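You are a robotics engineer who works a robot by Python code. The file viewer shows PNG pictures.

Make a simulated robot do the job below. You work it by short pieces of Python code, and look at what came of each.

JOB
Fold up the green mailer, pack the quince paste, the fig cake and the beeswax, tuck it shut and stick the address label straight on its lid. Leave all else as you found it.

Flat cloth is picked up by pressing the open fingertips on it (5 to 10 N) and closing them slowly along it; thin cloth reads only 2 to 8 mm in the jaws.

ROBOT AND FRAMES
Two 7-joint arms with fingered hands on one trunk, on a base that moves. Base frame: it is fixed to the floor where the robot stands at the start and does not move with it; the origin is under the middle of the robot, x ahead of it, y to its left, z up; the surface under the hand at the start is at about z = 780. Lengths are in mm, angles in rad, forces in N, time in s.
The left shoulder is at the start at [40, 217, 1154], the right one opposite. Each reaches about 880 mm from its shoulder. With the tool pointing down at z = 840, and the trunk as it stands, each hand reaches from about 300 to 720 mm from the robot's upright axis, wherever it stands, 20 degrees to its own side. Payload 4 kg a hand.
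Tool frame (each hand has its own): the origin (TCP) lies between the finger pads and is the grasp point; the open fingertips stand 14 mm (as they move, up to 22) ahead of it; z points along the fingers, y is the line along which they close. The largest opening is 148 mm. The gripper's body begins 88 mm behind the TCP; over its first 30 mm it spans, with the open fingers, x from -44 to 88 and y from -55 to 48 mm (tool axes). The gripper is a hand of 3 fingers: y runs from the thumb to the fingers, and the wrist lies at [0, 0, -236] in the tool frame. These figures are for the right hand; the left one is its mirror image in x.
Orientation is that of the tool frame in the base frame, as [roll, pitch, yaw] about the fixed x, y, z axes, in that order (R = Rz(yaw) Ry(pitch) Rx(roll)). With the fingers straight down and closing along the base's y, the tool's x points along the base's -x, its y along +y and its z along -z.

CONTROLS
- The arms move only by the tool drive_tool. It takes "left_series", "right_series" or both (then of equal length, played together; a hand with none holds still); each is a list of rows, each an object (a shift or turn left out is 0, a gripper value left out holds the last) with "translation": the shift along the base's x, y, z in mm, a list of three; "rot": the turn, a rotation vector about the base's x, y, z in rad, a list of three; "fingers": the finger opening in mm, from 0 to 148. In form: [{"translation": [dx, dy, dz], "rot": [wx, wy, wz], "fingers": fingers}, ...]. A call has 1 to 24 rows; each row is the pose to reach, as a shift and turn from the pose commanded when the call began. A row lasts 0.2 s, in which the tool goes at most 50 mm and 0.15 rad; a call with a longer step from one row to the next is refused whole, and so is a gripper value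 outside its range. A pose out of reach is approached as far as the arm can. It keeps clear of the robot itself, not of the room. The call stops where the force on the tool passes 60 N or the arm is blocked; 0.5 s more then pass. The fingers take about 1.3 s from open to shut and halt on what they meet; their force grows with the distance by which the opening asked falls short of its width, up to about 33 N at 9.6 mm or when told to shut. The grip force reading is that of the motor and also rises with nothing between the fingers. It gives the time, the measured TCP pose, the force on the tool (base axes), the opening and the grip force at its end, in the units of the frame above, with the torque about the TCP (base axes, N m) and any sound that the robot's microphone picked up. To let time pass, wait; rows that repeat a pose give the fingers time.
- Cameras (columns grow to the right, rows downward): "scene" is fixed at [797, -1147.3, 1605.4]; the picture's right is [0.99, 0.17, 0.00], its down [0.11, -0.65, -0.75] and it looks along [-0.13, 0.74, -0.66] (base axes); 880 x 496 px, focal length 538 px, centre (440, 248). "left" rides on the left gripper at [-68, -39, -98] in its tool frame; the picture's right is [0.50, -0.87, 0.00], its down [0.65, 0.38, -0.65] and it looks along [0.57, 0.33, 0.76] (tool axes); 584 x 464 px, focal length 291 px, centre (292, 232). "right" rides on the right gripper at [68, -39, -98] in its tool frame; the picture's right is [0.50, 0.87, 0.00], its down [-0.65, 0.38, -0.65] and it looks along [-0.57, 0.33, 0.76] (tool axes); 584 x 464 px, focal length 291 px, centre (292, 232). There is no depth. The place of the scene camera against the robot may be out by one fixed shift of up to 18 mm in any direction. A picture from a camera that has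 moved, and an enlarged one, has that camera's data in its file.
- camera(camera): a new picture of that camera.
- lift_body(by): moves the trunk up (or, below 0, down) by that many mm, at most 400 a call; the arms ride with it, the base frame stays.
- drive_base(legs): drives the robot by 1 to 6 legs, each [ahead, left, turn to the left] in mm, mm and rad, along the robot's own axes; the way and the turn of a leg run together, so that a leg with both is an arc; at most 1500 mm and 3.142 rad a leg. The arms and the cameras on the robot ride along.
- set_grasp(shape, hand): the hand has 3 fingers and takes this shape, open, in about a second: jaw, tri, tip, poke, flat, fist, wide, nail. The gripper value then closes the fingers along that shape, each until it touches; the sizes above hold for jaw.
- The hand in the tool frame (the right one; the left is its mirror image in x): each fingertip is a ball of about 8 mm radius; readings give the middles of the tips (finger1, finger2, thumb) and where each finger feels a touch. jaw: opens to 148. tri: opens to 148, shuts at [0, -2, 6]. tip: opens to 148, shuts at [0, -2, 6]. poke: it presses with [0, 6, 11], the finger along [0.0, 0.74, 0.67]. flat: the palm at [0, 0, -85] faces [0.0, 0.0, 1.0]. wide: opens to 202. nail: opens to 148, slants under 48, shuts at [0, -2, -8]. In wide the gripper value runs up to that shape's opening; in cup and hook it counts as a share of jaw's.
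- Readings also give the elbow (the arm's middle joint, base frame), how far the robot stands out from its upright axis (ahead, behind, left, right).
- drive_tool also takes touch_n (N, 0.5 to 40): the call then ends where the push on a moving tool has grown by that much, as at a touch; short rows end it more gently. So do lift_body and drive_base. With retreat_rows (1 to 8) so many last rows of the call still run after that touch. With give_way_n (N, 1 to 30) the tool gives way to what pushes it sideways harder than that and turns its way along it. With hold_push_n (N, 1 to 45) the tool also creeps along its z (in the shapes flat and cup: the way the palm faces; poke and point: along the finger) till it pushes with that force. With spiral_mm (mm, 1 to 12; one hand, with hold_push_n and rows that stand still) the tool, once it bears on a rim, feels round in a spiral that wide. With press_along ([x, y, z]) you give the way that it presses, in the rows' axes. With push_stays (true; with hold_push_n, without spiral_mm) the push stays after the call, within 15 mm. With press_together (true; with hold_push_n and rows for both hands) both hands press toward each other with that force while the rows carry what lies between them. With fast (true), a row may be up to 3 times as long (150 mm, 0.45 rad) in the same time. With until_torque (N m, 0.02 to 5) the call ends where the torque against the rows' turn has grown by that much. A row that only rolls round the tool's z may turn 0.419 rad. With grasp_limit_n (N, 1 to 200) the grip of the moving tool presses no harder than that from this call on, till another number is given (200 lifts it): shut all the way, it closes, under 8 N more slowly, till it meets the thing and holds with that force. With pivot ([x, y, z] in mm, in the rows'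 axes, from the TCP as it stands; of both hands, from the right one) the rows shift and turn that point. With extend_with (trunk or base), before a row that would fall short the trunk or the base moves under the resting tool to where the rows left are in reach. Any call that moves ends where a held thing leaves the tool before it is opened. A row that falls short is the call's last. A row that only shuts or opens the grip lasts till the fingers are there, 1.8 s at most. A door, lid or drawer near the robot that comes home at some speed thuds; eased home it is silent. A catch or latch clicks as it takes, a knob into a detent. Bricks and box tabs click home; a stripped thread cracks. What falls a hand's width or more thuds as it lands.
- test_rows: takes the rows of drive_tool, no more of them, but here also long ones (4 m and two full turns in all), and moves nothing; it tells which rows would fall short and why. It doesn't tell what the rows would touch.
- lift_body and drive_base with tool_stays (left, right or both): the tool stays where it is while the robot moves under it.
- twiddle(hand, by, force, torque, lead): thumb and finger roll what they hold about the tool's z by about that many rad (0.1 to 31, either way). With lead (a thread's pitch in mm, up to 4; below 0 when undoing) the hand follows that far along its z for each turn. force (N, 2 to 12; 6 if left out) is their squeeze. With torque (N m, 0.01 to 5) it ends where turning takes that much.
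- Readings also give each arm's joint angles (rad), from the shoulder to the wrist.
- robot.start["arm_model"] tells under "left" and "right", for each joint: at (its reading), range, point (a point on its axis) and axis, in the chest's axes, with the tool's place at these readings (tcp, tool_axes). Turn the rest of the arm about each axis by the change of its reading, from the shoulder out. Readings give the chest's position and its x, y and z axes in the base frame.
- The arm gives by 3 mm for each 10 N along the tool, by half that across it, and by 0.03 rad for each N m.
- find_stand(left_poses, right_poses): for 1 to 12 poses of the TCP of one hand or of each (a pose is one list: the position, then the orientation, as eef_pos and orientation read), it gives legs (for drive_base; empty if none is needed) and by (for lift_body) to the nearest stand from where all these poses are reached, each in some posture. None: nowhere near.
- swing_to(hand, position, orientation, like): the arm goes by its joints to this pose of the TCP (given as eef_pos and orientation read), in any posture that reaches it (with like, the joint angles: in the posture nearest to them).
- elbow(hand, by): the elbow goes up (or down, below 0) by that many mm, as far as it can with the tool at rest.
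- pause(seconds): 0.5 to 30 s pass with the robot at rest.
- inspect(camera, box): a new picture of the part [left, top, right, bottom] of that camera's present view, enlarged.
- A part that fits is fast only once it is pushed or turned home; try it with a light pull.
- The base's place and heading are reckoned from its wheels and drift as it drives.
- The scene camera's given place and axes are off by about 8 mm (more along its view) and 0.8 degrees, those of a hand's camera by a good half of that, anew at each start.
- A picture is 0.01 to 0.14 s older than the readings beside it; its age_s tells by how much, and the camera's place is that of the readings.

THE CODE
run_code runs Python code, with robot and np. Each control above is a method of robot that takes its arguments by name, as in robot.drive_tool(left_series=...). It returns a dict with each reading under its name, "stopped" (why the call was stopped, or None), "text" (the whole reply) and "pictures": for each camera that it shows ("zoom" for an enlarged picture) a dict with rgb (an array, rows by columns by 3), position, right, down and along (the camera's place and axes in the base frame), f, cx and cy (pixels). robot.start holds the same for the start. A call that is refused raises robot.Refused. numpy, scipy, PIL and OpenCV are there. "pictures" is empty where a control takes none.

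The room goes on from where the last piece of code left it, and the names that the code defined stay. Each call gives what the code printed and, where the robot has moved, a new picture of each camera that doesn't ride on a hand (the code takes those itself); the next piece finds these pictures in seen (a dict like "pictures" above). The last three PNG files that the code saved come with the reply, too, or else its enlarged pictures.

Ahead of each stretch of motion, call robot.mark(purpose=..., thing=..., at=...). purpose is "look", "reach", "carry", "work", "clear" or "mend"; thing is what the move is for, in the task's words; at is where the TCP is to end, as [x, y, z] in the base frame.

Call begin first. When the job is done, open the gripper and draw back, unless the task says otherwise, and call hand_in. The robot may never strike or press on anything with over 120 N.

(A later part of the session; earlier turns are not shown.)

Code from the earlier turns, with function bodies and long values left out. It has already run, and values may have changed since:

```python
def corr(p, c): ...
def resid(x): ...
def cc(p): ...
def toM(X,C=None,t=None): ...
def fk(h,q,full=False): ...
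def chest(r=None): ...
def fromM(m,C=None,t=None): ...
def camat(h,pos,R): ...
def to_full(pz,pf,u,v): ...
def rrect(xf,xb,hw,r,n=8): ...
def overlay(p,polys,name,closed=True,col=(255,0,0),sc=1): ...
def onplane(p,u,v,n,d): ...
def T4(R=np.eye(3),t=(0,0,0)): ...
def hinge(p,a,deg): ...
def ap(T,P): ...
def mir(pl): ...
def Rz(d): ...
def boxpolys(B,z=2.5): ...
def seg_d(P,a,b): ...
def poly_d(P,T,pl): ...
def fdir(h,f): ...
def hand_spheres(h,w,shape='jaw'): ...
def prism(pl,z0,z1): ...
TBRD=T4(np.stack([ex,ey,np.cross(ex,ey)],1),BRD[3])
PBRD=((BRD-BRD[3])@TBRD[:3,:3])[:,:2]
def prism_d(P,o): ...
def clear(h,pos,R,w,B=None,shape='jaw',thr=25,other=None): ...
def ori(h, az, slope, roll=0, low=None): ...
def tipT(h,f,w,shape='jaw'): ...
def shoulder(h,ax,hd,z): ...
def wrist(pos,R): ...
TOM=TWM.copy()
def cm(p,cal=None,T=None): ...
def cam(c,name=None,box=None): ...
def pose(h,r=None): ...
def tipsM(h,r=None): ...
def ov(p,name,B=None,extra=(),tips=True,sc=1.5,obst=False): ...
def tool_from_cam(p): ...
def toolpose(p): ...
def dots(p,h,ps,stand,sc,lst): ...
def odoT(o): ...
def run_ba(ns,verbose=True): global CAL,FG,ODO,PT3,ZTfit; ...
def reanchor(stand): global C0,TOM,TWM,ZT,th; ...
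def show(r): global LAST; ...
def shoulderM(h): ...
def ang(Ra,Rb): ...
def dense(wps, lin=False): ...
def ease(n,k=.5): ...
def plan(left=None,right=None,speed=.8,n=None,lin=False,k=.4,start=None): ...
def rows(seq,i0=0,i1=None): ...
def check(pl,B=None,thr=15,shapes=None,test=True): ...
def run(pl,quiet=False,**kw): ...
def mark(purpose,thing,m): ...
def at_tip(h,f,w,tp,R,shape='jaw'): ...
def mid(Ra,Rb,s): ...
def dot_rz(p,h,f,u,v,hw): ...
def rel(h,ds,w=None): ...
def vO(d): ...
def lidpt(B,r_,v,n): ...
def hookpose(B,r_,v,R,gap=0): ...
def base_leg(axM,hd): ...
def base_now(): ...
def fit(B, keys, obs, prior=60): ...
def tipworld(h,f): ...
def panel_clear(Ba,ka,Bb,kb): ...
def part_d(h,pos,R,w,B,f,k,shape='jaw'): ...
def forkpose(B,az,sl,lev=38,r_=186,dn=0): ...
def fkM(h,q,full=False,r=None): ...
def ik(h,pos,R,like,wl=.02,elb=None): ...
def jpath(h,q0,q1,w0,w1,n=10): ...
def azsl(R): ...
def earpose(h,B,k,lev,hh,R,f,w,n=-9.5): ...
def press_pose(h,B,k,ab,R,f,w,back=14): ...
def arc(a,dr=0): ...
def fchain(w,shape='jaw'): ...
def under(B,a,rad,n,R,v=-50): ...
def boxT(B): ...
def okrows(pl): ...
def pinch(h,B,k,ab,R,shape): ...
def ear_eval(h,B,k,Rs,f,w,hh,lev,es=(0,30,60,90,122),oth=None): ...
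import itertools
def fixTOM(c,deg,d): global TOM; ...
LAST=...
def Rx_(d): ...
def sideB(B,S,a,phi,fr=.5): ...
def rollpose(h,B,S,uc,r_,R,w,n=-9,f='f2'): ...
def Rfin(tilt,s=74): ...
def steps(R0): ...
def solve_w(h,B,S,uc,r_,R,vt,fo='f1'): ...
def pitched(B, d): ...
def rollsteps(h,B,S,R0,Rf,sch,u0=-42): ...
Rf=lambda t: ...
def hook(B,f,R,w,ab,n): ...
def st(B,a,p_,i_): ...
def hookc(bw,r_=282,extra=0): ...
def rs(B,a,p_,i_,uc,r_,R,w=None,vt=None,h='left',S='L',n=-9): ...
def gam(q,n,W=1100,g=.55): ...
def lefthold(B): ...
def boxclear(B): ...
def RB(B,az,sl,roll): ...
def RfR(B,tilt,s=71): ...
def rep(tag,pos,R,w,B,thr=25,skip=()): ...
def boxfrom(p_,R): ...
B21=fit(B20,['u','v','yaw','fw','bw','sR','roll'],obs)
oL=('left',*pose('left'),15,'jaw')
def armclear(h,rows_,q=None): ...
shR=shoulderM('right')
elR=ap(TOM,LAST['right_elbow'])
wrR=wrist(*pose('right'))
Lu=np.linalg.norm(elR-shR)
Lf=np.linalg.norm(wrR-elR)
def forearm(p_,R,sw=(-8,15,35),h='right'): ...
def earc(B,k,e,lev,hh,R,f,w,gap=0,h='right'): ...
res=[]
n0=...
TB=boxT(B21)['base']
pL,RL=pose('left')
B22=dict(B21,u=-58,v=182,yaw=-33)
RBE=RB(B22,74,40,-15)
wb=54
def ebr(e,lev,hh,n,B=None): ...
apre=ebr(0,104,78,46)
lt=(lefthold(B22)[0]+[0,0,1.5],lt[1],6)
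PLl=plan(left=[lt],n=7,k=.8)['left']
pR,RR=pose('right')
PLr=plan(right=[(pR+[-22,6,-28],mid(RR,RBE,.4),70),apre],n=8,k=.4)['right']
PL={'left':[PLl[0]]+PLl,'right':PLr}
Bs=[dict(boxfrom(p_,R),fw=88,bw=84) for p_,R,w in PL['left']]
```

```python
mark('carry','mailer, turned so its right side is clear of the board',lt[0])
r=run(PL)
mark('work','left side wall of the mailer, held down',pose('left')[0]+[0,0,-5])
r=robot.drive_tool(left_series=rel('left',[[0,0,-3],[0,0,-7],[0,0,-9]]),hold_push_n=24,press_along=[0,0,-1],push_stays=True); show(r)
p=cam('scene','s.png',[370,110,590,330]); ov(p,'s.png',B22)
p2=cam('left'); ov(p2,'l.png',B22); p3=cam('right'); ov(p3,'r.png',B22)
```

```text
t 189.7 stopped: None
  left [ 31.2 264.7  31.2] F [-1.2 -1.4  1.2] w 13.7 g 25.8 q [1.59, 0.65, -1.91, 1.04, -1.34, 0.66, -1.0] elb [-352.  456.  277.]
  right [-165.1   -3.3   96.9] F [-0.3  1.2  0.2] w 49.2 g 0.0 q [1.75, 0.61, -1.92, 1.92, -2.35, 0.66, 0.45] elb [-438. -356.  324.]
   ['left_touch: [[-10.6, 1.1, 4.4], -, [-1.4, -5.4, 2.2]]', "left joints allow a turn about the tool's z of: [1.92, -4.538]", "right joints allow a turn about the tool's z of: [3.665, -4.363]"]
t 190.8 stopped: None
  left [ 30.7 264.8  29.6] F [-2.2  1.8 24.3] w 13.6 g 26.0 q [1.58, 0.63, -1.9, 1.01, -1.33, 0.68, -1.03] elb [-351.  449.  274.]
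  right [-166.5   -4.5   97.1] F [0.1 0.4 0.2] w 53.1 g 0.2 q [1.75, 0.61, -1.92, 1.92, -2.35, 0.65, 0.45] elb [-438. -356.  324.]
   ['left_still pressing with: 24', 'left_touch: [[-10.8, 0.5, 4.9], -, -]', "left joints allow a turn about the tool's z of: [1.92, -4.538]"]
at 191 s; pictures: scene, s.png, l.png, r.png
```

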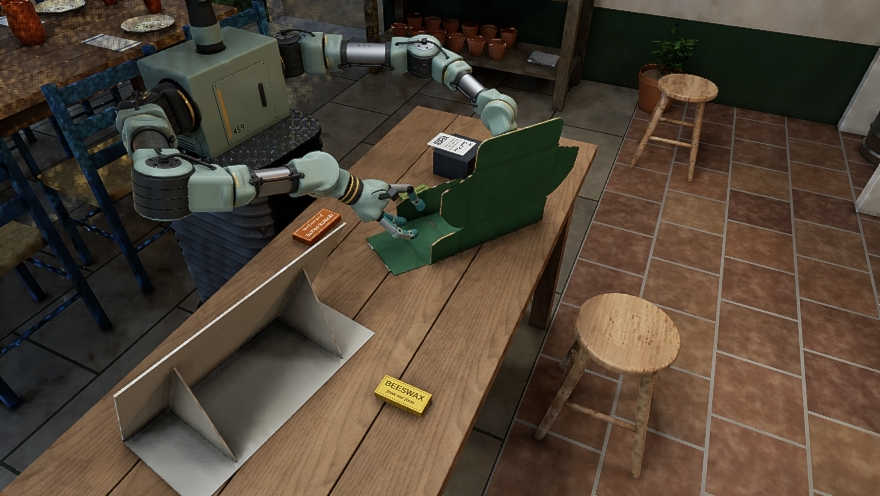

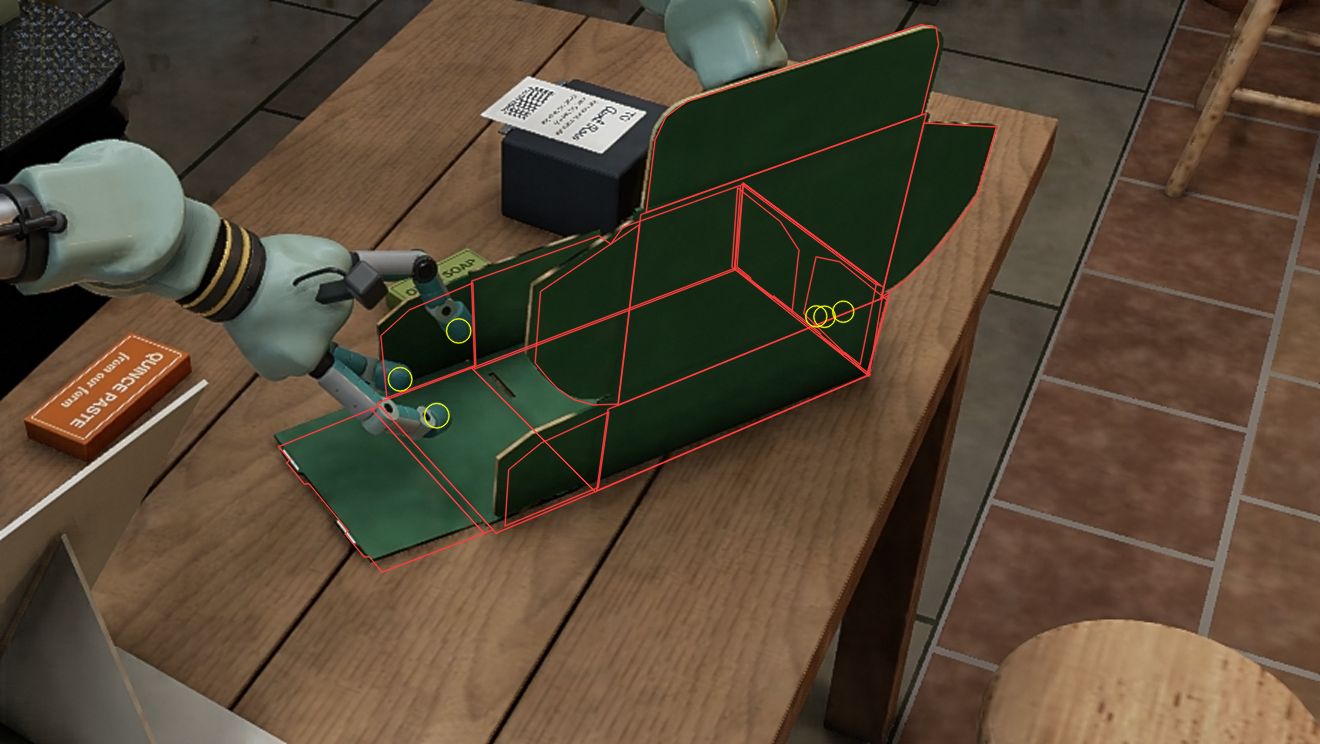

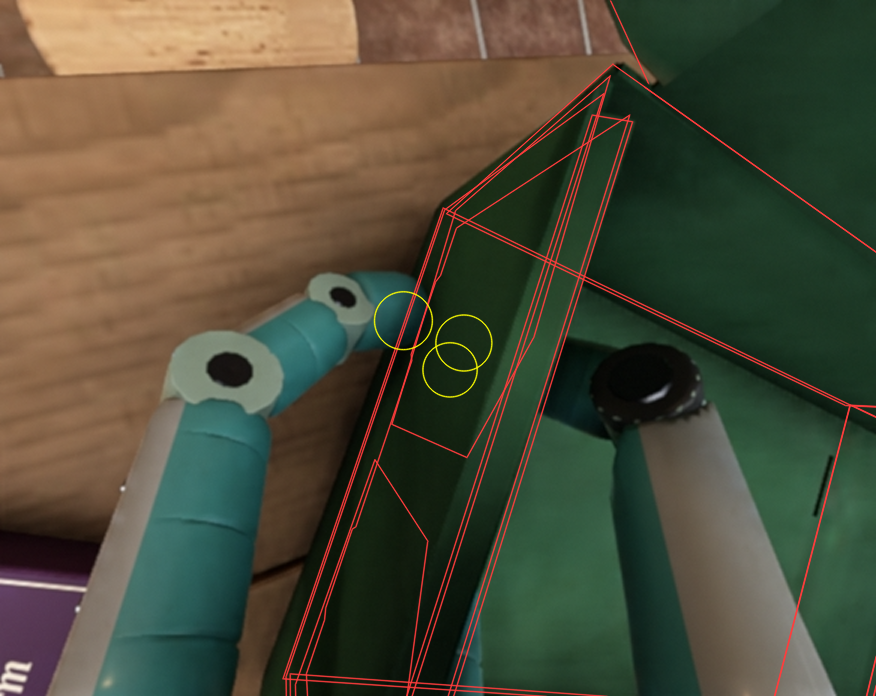

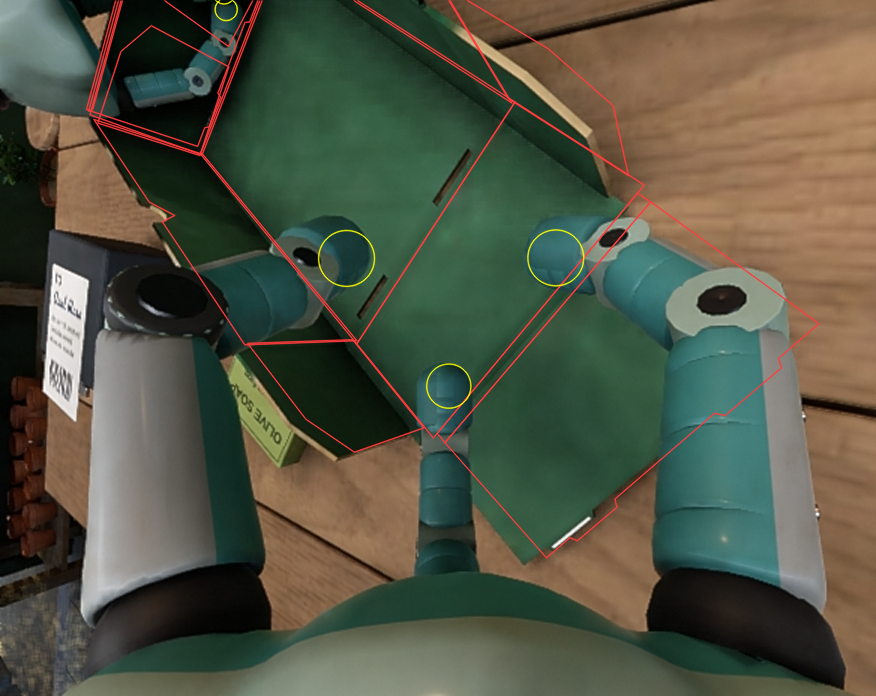

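```python
obs=[(p,1.5,'iR',(-75,-288),(275,438)),(p,1.5,'iR',(75,-288),(370,559)),(p,1.5,'eBR',(141.5,-198),(498,457)),(p,1.5,'eBR',(86,-197),(496,514)),(p,1.5,'wR',(286,-184),(530,281)),(p,1.5,'wL',(286,184),(996,126)),(p,1.5,'base',(83,125,0),(869,374)),
(p3,1.5,'iR',(-75,-288),(523,562)),(p3,1.5,'eFR',(-141.5,-198),(338,459)),(p3,1.5,'eBR',(141.5,-198),(590,133)),(p3,1.5,'eBR',(86,-197),(609,196)),(p3,1.5,'base',(43,-119),(452,177)),(p3,1.5,'base',(-43,-119),(372,297)),
(p2,1.5,'base',(83,125,0),(440,207)),(p2,1.5,'base',(43,-119),(823,486))]
B23=fit(B22,['u','v','yaw','fw','bw'],obs)
oL=('left',*pose('left'),15,'jaw')
RBE=RB(B23,74,40,-15)
a0=ebr(0,98,72,18,B23); a1=ebr(0,92,58,-13,B23); a2=ebr(0,62,48,-13,B23)
fold=[ebr(e,60,48,-9,B23) for e in (5,25,45,65,85,102,117,131)]
PLa=plan(right=[a0,a1,a2],n=6,k=.3); PLf=plan(right=fold,start={'right':a2},n=11,k=.4)
PL={'right':PLa['right']+PLf['right'][1:]}
for i,(p_,R,w) in enumerate(PLa['right']): print(i,p_,round(w),clear('right',p_,R,w,B23,'jaw',16,oL)[:3],forearm(p_,R))
print(ear_eval('right',B23,'eBR',[RBE,RBE],'f1',wb,48,60,es=(0,20,40,60,80,100,131),oth=oL),min(forearm(x[0],x[1]) for x in PL['right']),okrows(PL))
```

```text
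{'u': -60.5, 'v': 186.6, 'yaw': -34.7, 'fw': 87.9, 'bw': 84.1} res [ 0.6 -2.6  1.5  0.7  1.1  2.2  0.5  2.  -0.4  0.7 -0.4  0.4  0.9  1.7
 -0.5  0.8 -0.6 -0.5  0.1  1.7  1.5 -0.5  1.1  0.9  0.7  0.3 -1.3  0.5
 -2.3  0.5]
0 [-166.5   -4.5   97.1] 54 [] 99
1 [-155.5   -5.9   91.1] 54 [] 92
2 [-142.3   -9.1   83.6] 54 [(16, 'f1tip', 'eBR')] 82
3 [-127.9  -16.5   74.6] 54 [(8, 'f1tip', 'eBR')] 67
4 [-116.   -19.4   67.2] 54 [(11, 'f1tip', 'eBR'), (14, 'thtip', 'eBR')] 56
5 [-107.4   -9.4   61.9] 54 [(8, 'f1tip', 'eBR'), (10, 'thtip', 'eBR')] 56
6 [-101.9    5.4   58.6] 54 [(4, 'f1tip', 'eBR'), (12, 'thtip', 'eBR')] 59
((14, 100, 'f2', 'eFR'), 514) 56 (True, 'every row is in reach')
at 191 s; pictures: scene
```

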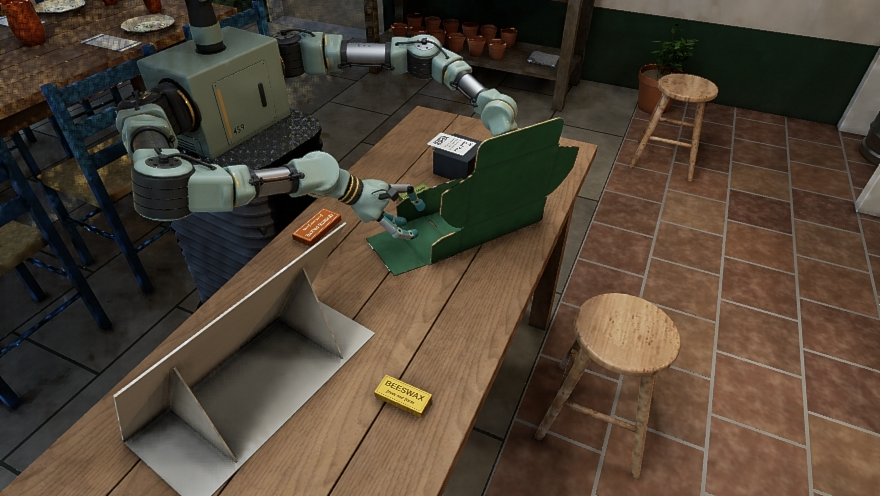

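```python
mark('reach','right back ear of the mailer',a2[0])
r=run(PLa,quiet=True)
if not r['stopped']:
    mark('work','right back ear of the mailer',fold[-1][0])
    r=run(plan(right=fold,n=11,k=.4))
Bc=dict(B23,eBR=131)
p=cam('scene','s.png',[370,110,590,330]); ov(p,'s.png',Bc)
p3=cam('right'); ov(p3,'r.png',Bc)
```

```text
t 196.1 stopped: None
  left [ 30.8 264.9  29.5] F [-2.2 -0.4 24.1] w 13.7 g 26.1 q [1.58, 0.63, -1.9, 1.0, -1.33, 0.68, -1.03] elb [-350.  452.  276.]
  right [-103.8  121.4   63.8] F [-1.3 -0.1 -0.6] w 53.1 g 0.0 q [1.62, 0.23, -1.87, 1.54, -2.4, 0.7, 0.52] elb [-370. -229.  293.]
   ['left_still pressing with: 24', 'left_touch: [[-11.3, 1.8, 3.6], -, [-1.4, -6.0, 2.9]]', 'right_touch: [[31.8, 11.3, 15.3], -, -]', "right joints allow a turn about the tool's z of: [3.316, -4.712]"]
at 196 s; pictures: scene, s.png, r.png
```

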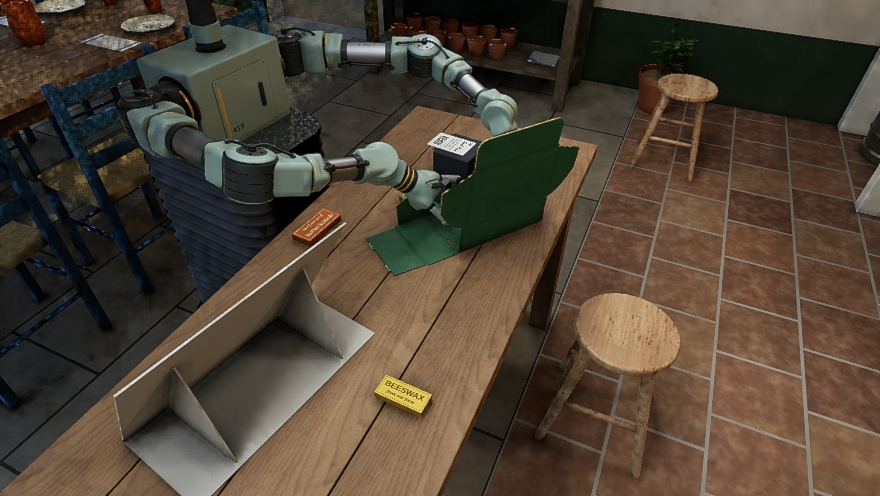

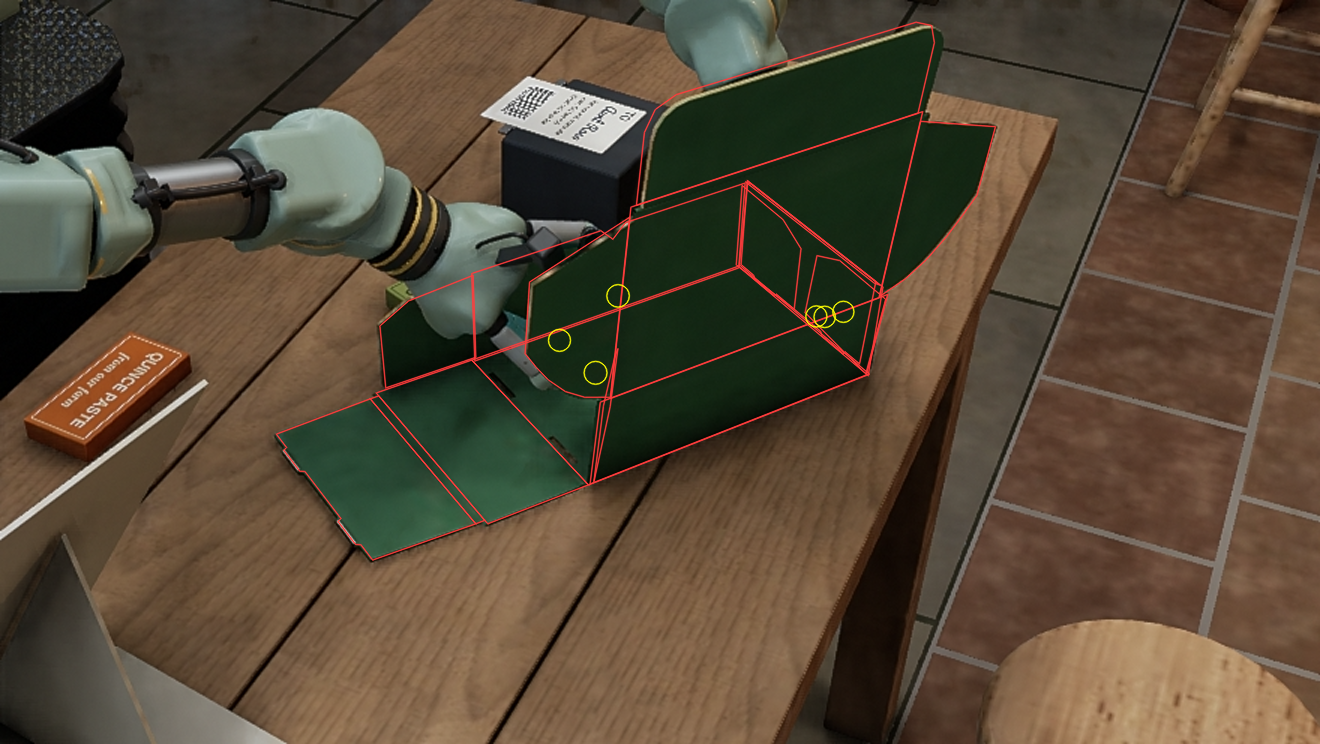

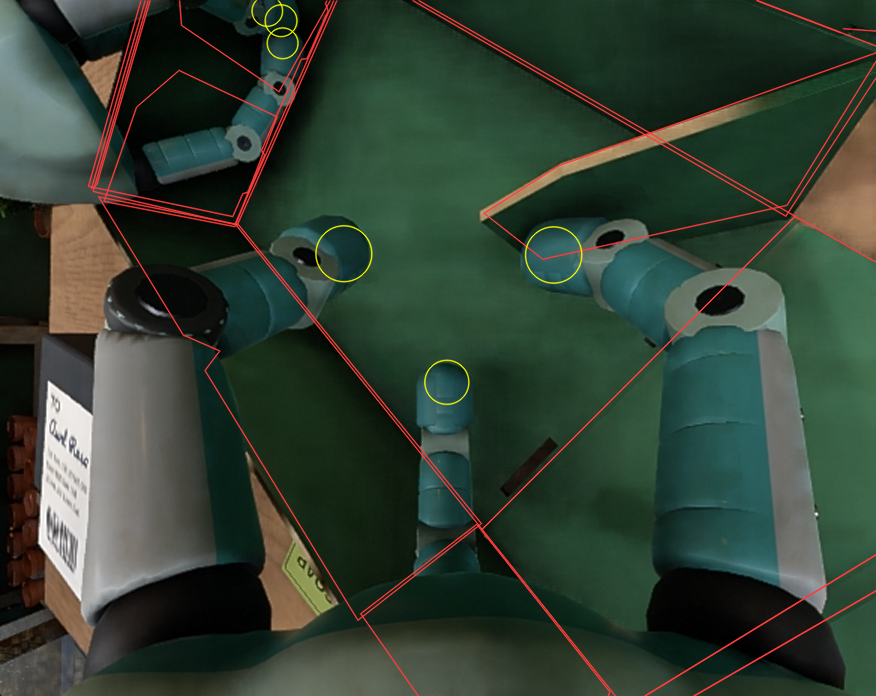

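```python
B24=dict(B23,eBR=88)
RFE=RB(B23,62,48,-55); wf=76
def efr(e,lev,hh,n,B=None): return (earpose('right',dict(B or B24,eFR=e),'eFR',lev,hh,RFE,'f2',wf,n=n),RFE,wf)
r1=ebr(108,60,49,-9,B23); r2=ebr(80,60,54,-14,B23)
f0=efr(0,56,56,-19); f00=efr(0,54,101,-14)
m1=(np.array([(r2[0][0]*.65+f00[0][0]*.35),(r2[0][1]*.65+f00[0][1]*.35),122]),mid(RBE,RFE,.4),62)
PL=plan(right=[r1,r2,m1,f00,f0],speed=.62)
for i,(p_,R,w) in enumerate(PL['right']): print(i,p_,round(w),clear('right',p_,R,w,dict(B24,eBR=131) if i<2 else B24,'jaw',16,oL)[:3],forearm(p_,R))
foldF=[efr(e,56,56,-9) for e in (3,22,42,62,82,100,116,131)]
print(ear_eval('right',B24,'eFR',[RFE,RFE],'f2',wf,56,56,es=(0,20,40,60,80,100,131),oth=oL),okrows({'right':PL['right']+plan(right=foldF,start={'right':f0},n=11)['right'][1:]}))
```

```text
0 [-103.8  121.4   63.8] 54 [(0, 'f1tip', 'eBR')] 99
1 [-120.7  108.2   66.7] 54 [(15, 'f2', 'eFR')] 100
2 [-134.3   80.6   70. ] 54 [(6, 'f1tip', 'eBR')] 104
3 [-146.2   76.5   81.7] 56 [(16, 'f1tip', 'eBR'), (16, 'f2', 'eFR')] 111
4 [-157.2   82.9  109.6] 60 [] 123
5 [-170.4   90.   124.7] 63 [] 127
6 [-188.3   98.8  131.2] 68 [(15, 'f2tip', 'eFR')] 128
7 [-204.8  106.9  135.4] 72 [] 128
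8 [-214.3  110.6  137. ] 76 [] 128
9 [-217.6  110.8  120.4] 76 [(12, 'f2tip', 'eFR')] 123
10 [-218.7  110.9   91.8] 76 [(10, 'f2tip', 'eFR')] 116
((14, 80, 'f1tip', 'eBR'), 521) (True, 'every row is in reach')
at 196 s; pictures: scene
```

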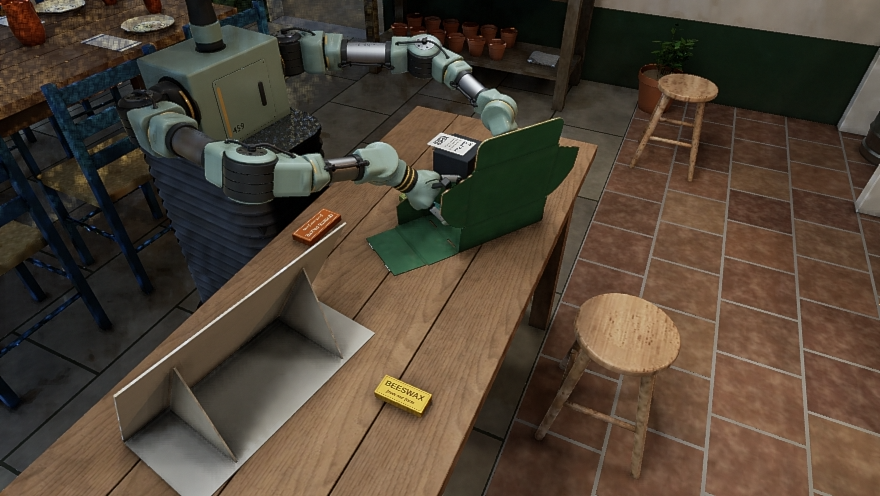

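```python
mark('reach','right front ear of the mailer',f0[0])
r=run(PL,quiet=True)
p3a=cam('right'); ov(p3a,'r0.png',B24)
if not r['stopped']:
    mark('work','right front ear of the mailer',foldF[-1][0])
    r=run(plan(right=foldF,n=11,k=.4))
Bc=dict(B24,eFR=131)
p=cam('scene','s.png',[370,110,590,330]); ov(p,'s.png',Bc)
p3=cam('right'); ov(p3,'r.png',Bc)
```

```text
t 201.5 stopped: None
  left [ 30.9 264.9  29.4] F [-3.3  1.3 24.6] w 13.7 g 25.8 q [1.57, 0.63, -1.9, 1.0, -1.33, 0.67, -1.03] elb [-352.  453.  278.]
  right [-113.7  139.8   96. ] F [-0.3 -2.2 -0.8] w 75.1 g 0.2 q [1.87, 0.02, -2.08, 1.5, -2.18, 0.8, 0.06] elb [-375. -159.  384.]
   ['left_still pressing with: 24', 'left_touch: [[-11.2, 0.8, 4.2], -, [-1.2, -6.2, 3.2]]', 'right_touch: [-, [-40.9, 16.3, 8.1], -]', "right joints allow a turn about the tool's z of: [3.665, -3.491]"]
at 202 s; pictures: scene, r0.png, s.png, r.png
```

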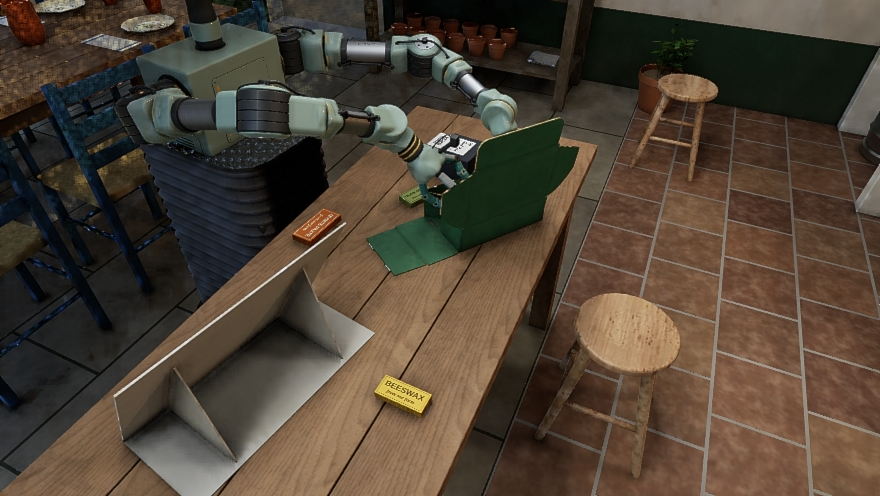

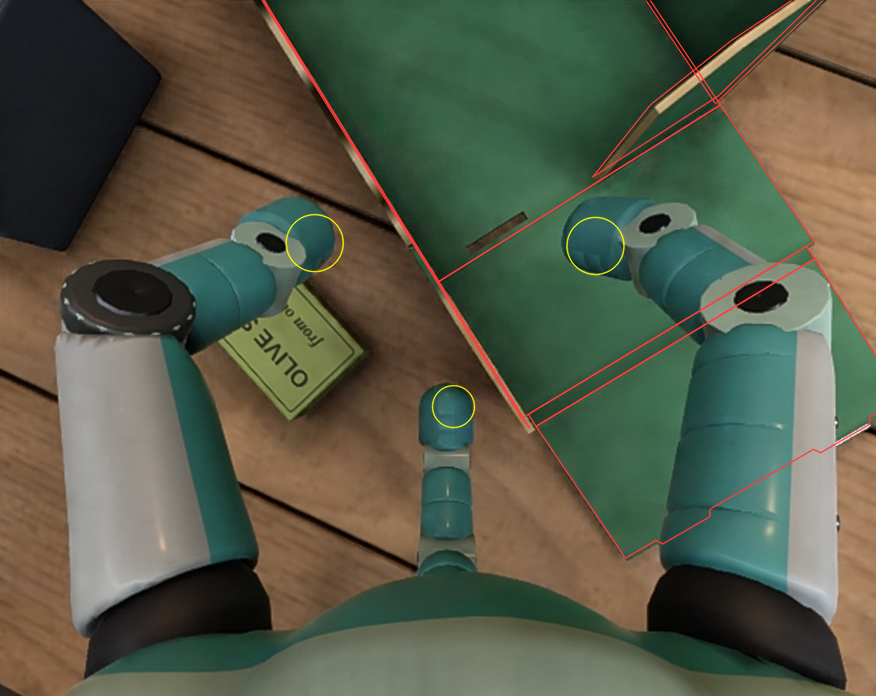

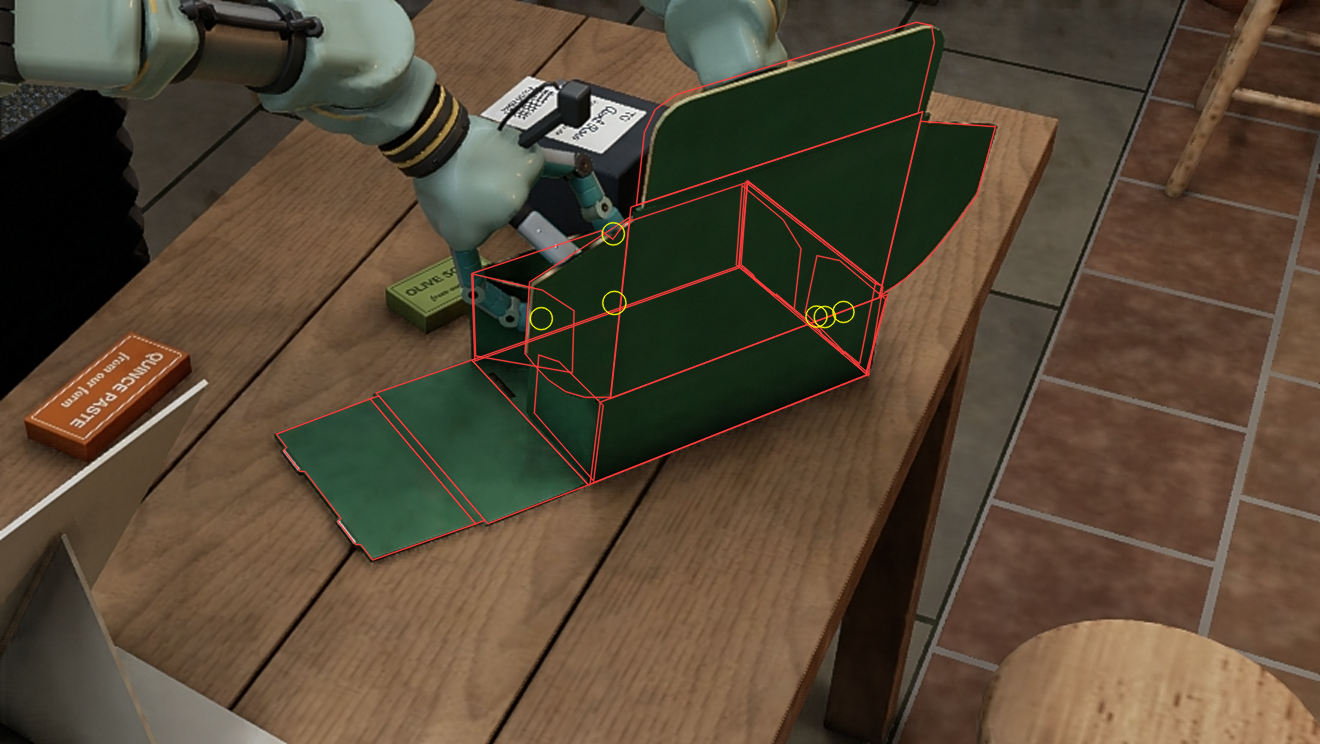

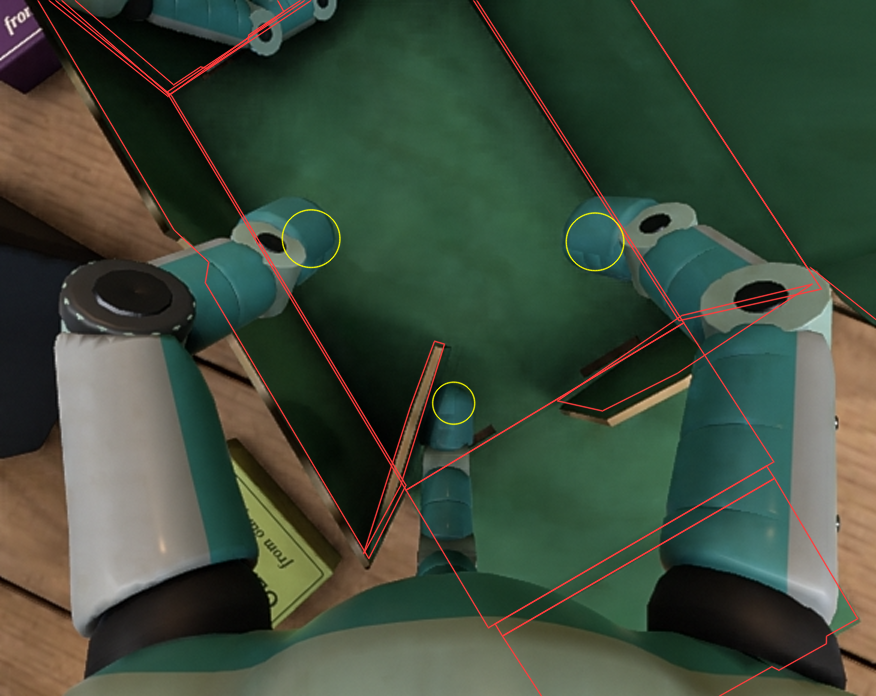

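```python
B25=dict(B24,eFR=86,eBR=85.5)
RTE=RB(B23,88,52,-60); wt=58
def twoears(B,dz,w,uc=2,vv=-124.3):
    m2=(tipT('right','f1',w)+tipT('right','th',w))/2
    return ap(boxT(B)['base'],[uc,vv,78+9+dz])-RTE@m2
hov=twoears(B25,12,wt)
for dz in (12,-2): print([c for c in clear('right',twoears(B25,dz,wt),RTE,wt,dict(B25,bw=84 if dz>0 else 90),'jaw',30,oL)],forearm(hov,RTE))
r1=efr(106,56,57,-9); r2=efr(78,56,60,-14)
PL=plan(right=[r1,r2,(0.5*(r2[0]+hov)+[0,0,14],mid(RFE,RTE,.5),66),(hov,RTE,wt)],speed=.62)
for i,(p_,R,w) in enumerate(PL['right']): print(i,p_,round(w),clear('right',p_,R,w,dict(B25,eFR=131) if i<2 else B25,'jaw',16,oL)[:3],forearm(p_,R))
print(okrows(PL))
```

```text
[(10, 'f1tip', 'eBR'), (13, 'thtip', 'eFR')] 107
[(-1, 'thtip', 'eFR'), (0, 'f1tip', 'eBR'), (21, 'f1', 'wR')] 107
0 [-113.7  139.8   96. ] 76 [(1, 'f2tip', 'eFR')] 120
1 [-119.6  119.    95.7] 76 [] 118
2 [-140.9   96.7   97.7] 76 [(9, 'f2tip', 'eFR')] 118
3 [-142.8   88.7  102. ] 73 [] 120
4 [-142.3   84.6  107.4] 69 [] 121
5 [-141.7   80.4  109.3] 65 [] 119
6 [-141.3   75.7  105.8] 62 [] 116
7 [-140.9   71.7   99.2] 60 [] 112
8 [-140.6   68.7   92.3] 58 [(10, 'f1tip', 'eBR'), (13, 'thtip', 'eFR')] 107
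(True, 'every row is in reach')
at 202 s; pictures: scene
```

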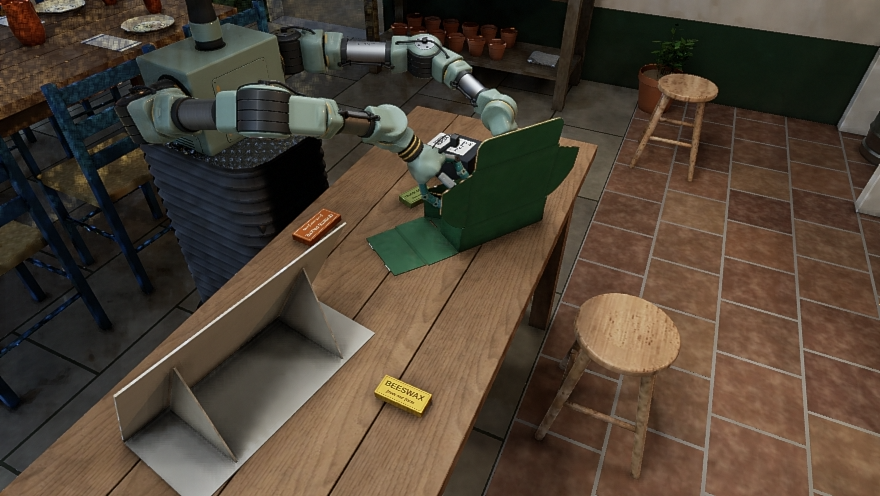

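```python
import inspect as _ins
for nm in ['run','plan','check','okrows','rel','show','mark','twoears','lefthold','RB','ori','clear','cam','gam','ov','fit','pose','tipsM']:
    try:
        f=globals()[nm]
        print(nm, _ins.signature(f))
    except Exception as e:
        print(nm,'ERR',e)
print(B25)
print(pose('left')); print(pose('right'))
print(type(PL), {k:(len(v) if hasattr(v,'__len__') else v) for k,v in PL.items()} if isinstance(PL,dict) else len(PL))
pl=cam('left','l.png'); pr=cam('right','r.png'); ps=cam('scene','s.png',[370,110,590,330])
```

```text
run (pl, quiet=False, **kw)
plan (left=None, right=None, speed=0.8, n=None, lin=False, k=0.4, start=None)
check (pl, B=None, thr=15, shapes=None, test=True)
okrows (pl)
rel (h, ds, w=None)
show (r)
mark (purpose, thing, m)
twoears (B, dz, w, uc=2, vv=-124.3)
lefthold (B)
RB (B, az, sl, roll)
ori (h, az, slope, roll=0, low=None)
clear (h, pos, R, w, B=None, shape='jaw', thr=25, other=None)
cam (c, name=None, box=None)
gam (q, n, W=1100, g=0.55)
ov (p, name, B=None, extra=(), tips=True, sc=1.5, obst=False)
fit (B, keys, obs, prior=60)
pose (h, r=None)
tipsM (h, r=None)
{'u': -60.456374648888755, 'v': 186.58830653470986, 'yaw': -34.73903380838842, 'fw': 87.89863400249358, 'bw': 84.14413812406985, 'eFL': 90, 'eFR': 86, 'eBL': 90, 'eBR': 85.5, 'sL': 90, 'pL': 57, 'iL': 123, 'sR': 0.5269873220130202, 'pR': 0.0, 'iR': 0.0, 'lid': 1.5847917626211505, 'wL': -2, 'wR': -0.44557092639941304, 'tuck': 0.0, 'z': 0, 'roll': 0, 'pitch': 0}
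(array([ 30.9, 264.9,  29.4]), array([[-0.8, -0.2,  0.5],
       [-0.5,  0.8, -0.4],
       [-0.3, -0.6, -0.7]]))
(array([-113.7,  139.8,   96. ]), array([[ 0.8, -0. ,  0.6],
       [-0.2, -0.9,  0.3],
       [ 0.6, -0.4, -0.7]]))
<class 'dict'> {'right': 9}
at 202 s; pictures: l.png, r.png, s.png
```

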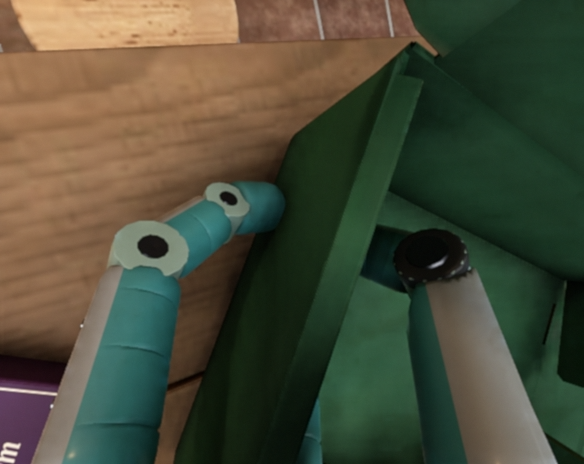

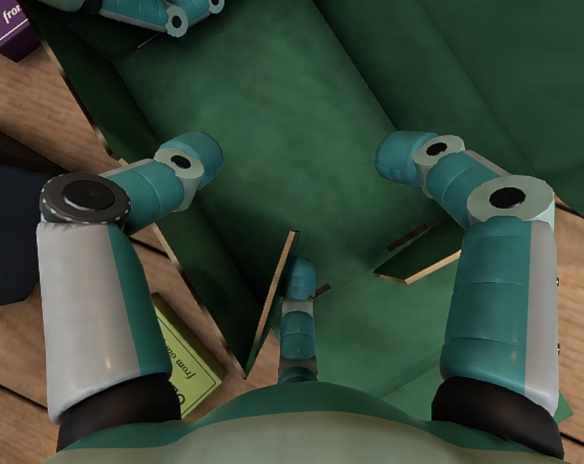

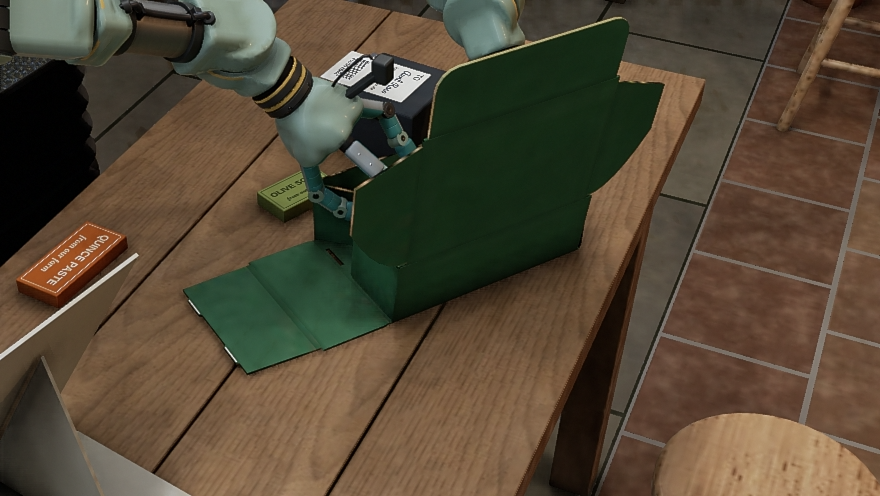

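```python
for r_ in PL['right']:
    print(np.round(r_[0],1) if not isinstance(r_,dict) else r_, r_[2] if not isinstance(r_,dict) else '')
print(check(PL,B25,thr=8))
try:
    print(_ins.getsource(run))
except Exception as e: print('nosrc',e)
print(hov)
print(twoears(B25,12,58))
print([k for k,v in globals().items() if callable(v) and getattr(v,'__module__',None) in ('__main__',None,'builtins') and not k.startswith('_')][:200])
```

```text
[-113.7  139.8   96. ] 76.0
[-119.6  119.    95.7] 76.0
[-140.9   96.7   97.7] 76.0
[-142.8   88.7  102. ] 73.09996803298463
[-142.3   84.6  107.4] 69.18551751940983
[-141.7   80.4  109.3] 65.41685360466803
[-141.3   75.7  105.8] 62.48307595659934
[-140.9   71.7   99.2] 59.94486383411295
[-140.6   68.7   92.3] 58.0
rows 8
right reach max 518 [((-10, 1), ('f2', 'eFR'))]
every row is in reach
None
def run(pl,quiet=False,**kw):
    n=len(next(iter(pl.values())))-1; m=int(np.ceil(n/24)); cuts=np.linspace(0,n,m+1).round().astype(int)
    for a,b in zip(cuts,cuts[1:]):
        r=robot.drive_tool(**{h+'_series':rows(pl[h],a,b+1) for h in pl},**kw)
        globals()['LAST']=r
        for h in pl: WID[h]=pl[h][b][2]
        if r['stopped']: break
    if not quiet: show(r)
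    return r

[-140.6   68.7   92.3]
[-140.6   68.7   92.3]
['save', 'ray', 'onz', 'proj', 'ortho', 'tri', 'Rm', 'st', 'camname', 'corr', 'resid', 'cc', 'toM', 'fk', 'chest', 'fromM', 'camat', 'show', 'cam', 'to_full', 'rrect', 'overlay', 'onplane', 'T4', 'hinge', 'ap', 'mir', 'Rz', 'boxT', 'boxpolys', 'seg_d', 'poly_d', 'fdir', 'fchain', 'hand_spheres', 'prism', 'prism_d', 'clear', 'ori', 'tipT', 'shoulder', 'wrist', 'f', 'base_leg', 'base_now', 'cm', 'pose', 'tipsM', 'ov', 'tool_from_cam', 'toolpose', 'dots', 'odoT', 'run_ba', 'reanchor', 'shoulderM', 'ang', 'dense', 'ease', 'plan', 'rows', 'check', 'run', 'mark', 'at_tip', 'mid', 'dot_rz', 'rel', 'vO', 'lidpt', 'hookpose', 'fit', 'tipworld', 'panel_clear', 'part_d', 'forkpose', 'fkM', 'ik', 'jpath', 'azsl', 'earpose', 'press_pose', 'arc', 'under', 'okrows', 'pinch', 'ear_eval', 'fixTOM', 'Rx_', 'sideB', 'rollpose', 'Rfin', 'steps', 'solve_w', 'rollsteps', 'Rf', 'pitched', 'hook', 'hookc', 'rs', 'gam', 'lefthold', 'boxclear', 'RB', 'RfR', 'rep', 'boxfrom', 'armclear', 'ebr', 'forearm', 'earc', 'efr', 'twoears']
at 202 s; pictures: scene
```

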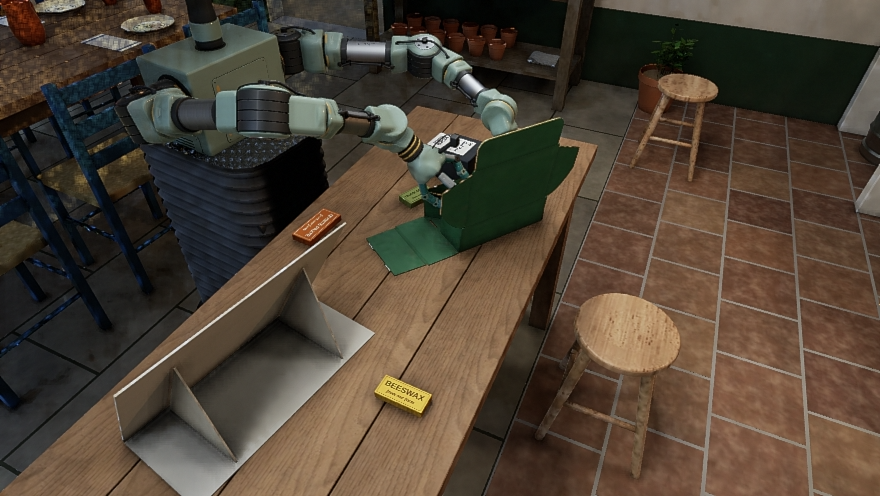

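```python
mark('reach','green mailer: right ears, to hold the walls upright',hov)
r=run(PL)
pr=cam('right','r.png'); ov(pr,'ro.png',B25,sc=1.8); gam(pr,'rg.png')
pl=cam('left','l.png')
```

```text
t 203.9 stopped: None
  left [ 30.9 264.8  29.4] F [-1.3  0.9 24.8] w 13.7 g 26.3 q [1.57, 0.63, -1.9, 1.0, -1.33, 0.67, -1.03] elb [-352.  453.  278.]
  right [-140.1   69.2   92.2] F [ 0.4 -0.5  0.5] w 59.3 g 0.0 q [1.86, 0.29, -2.07, 1.54, -1.51, 0.6, -1.04] elb [-389. -254.  375.]
   ['left_still pressing with: 24', 'left_touch: [[-11.6, 1.0, 4.1], -, [-1.4, -7.0, 3.3]]', "right joints allow a turn about the tool's z of: [4.887, -1.92]"]
at 204 s; pictures: scene, ro.png, rg.png, l.png
```

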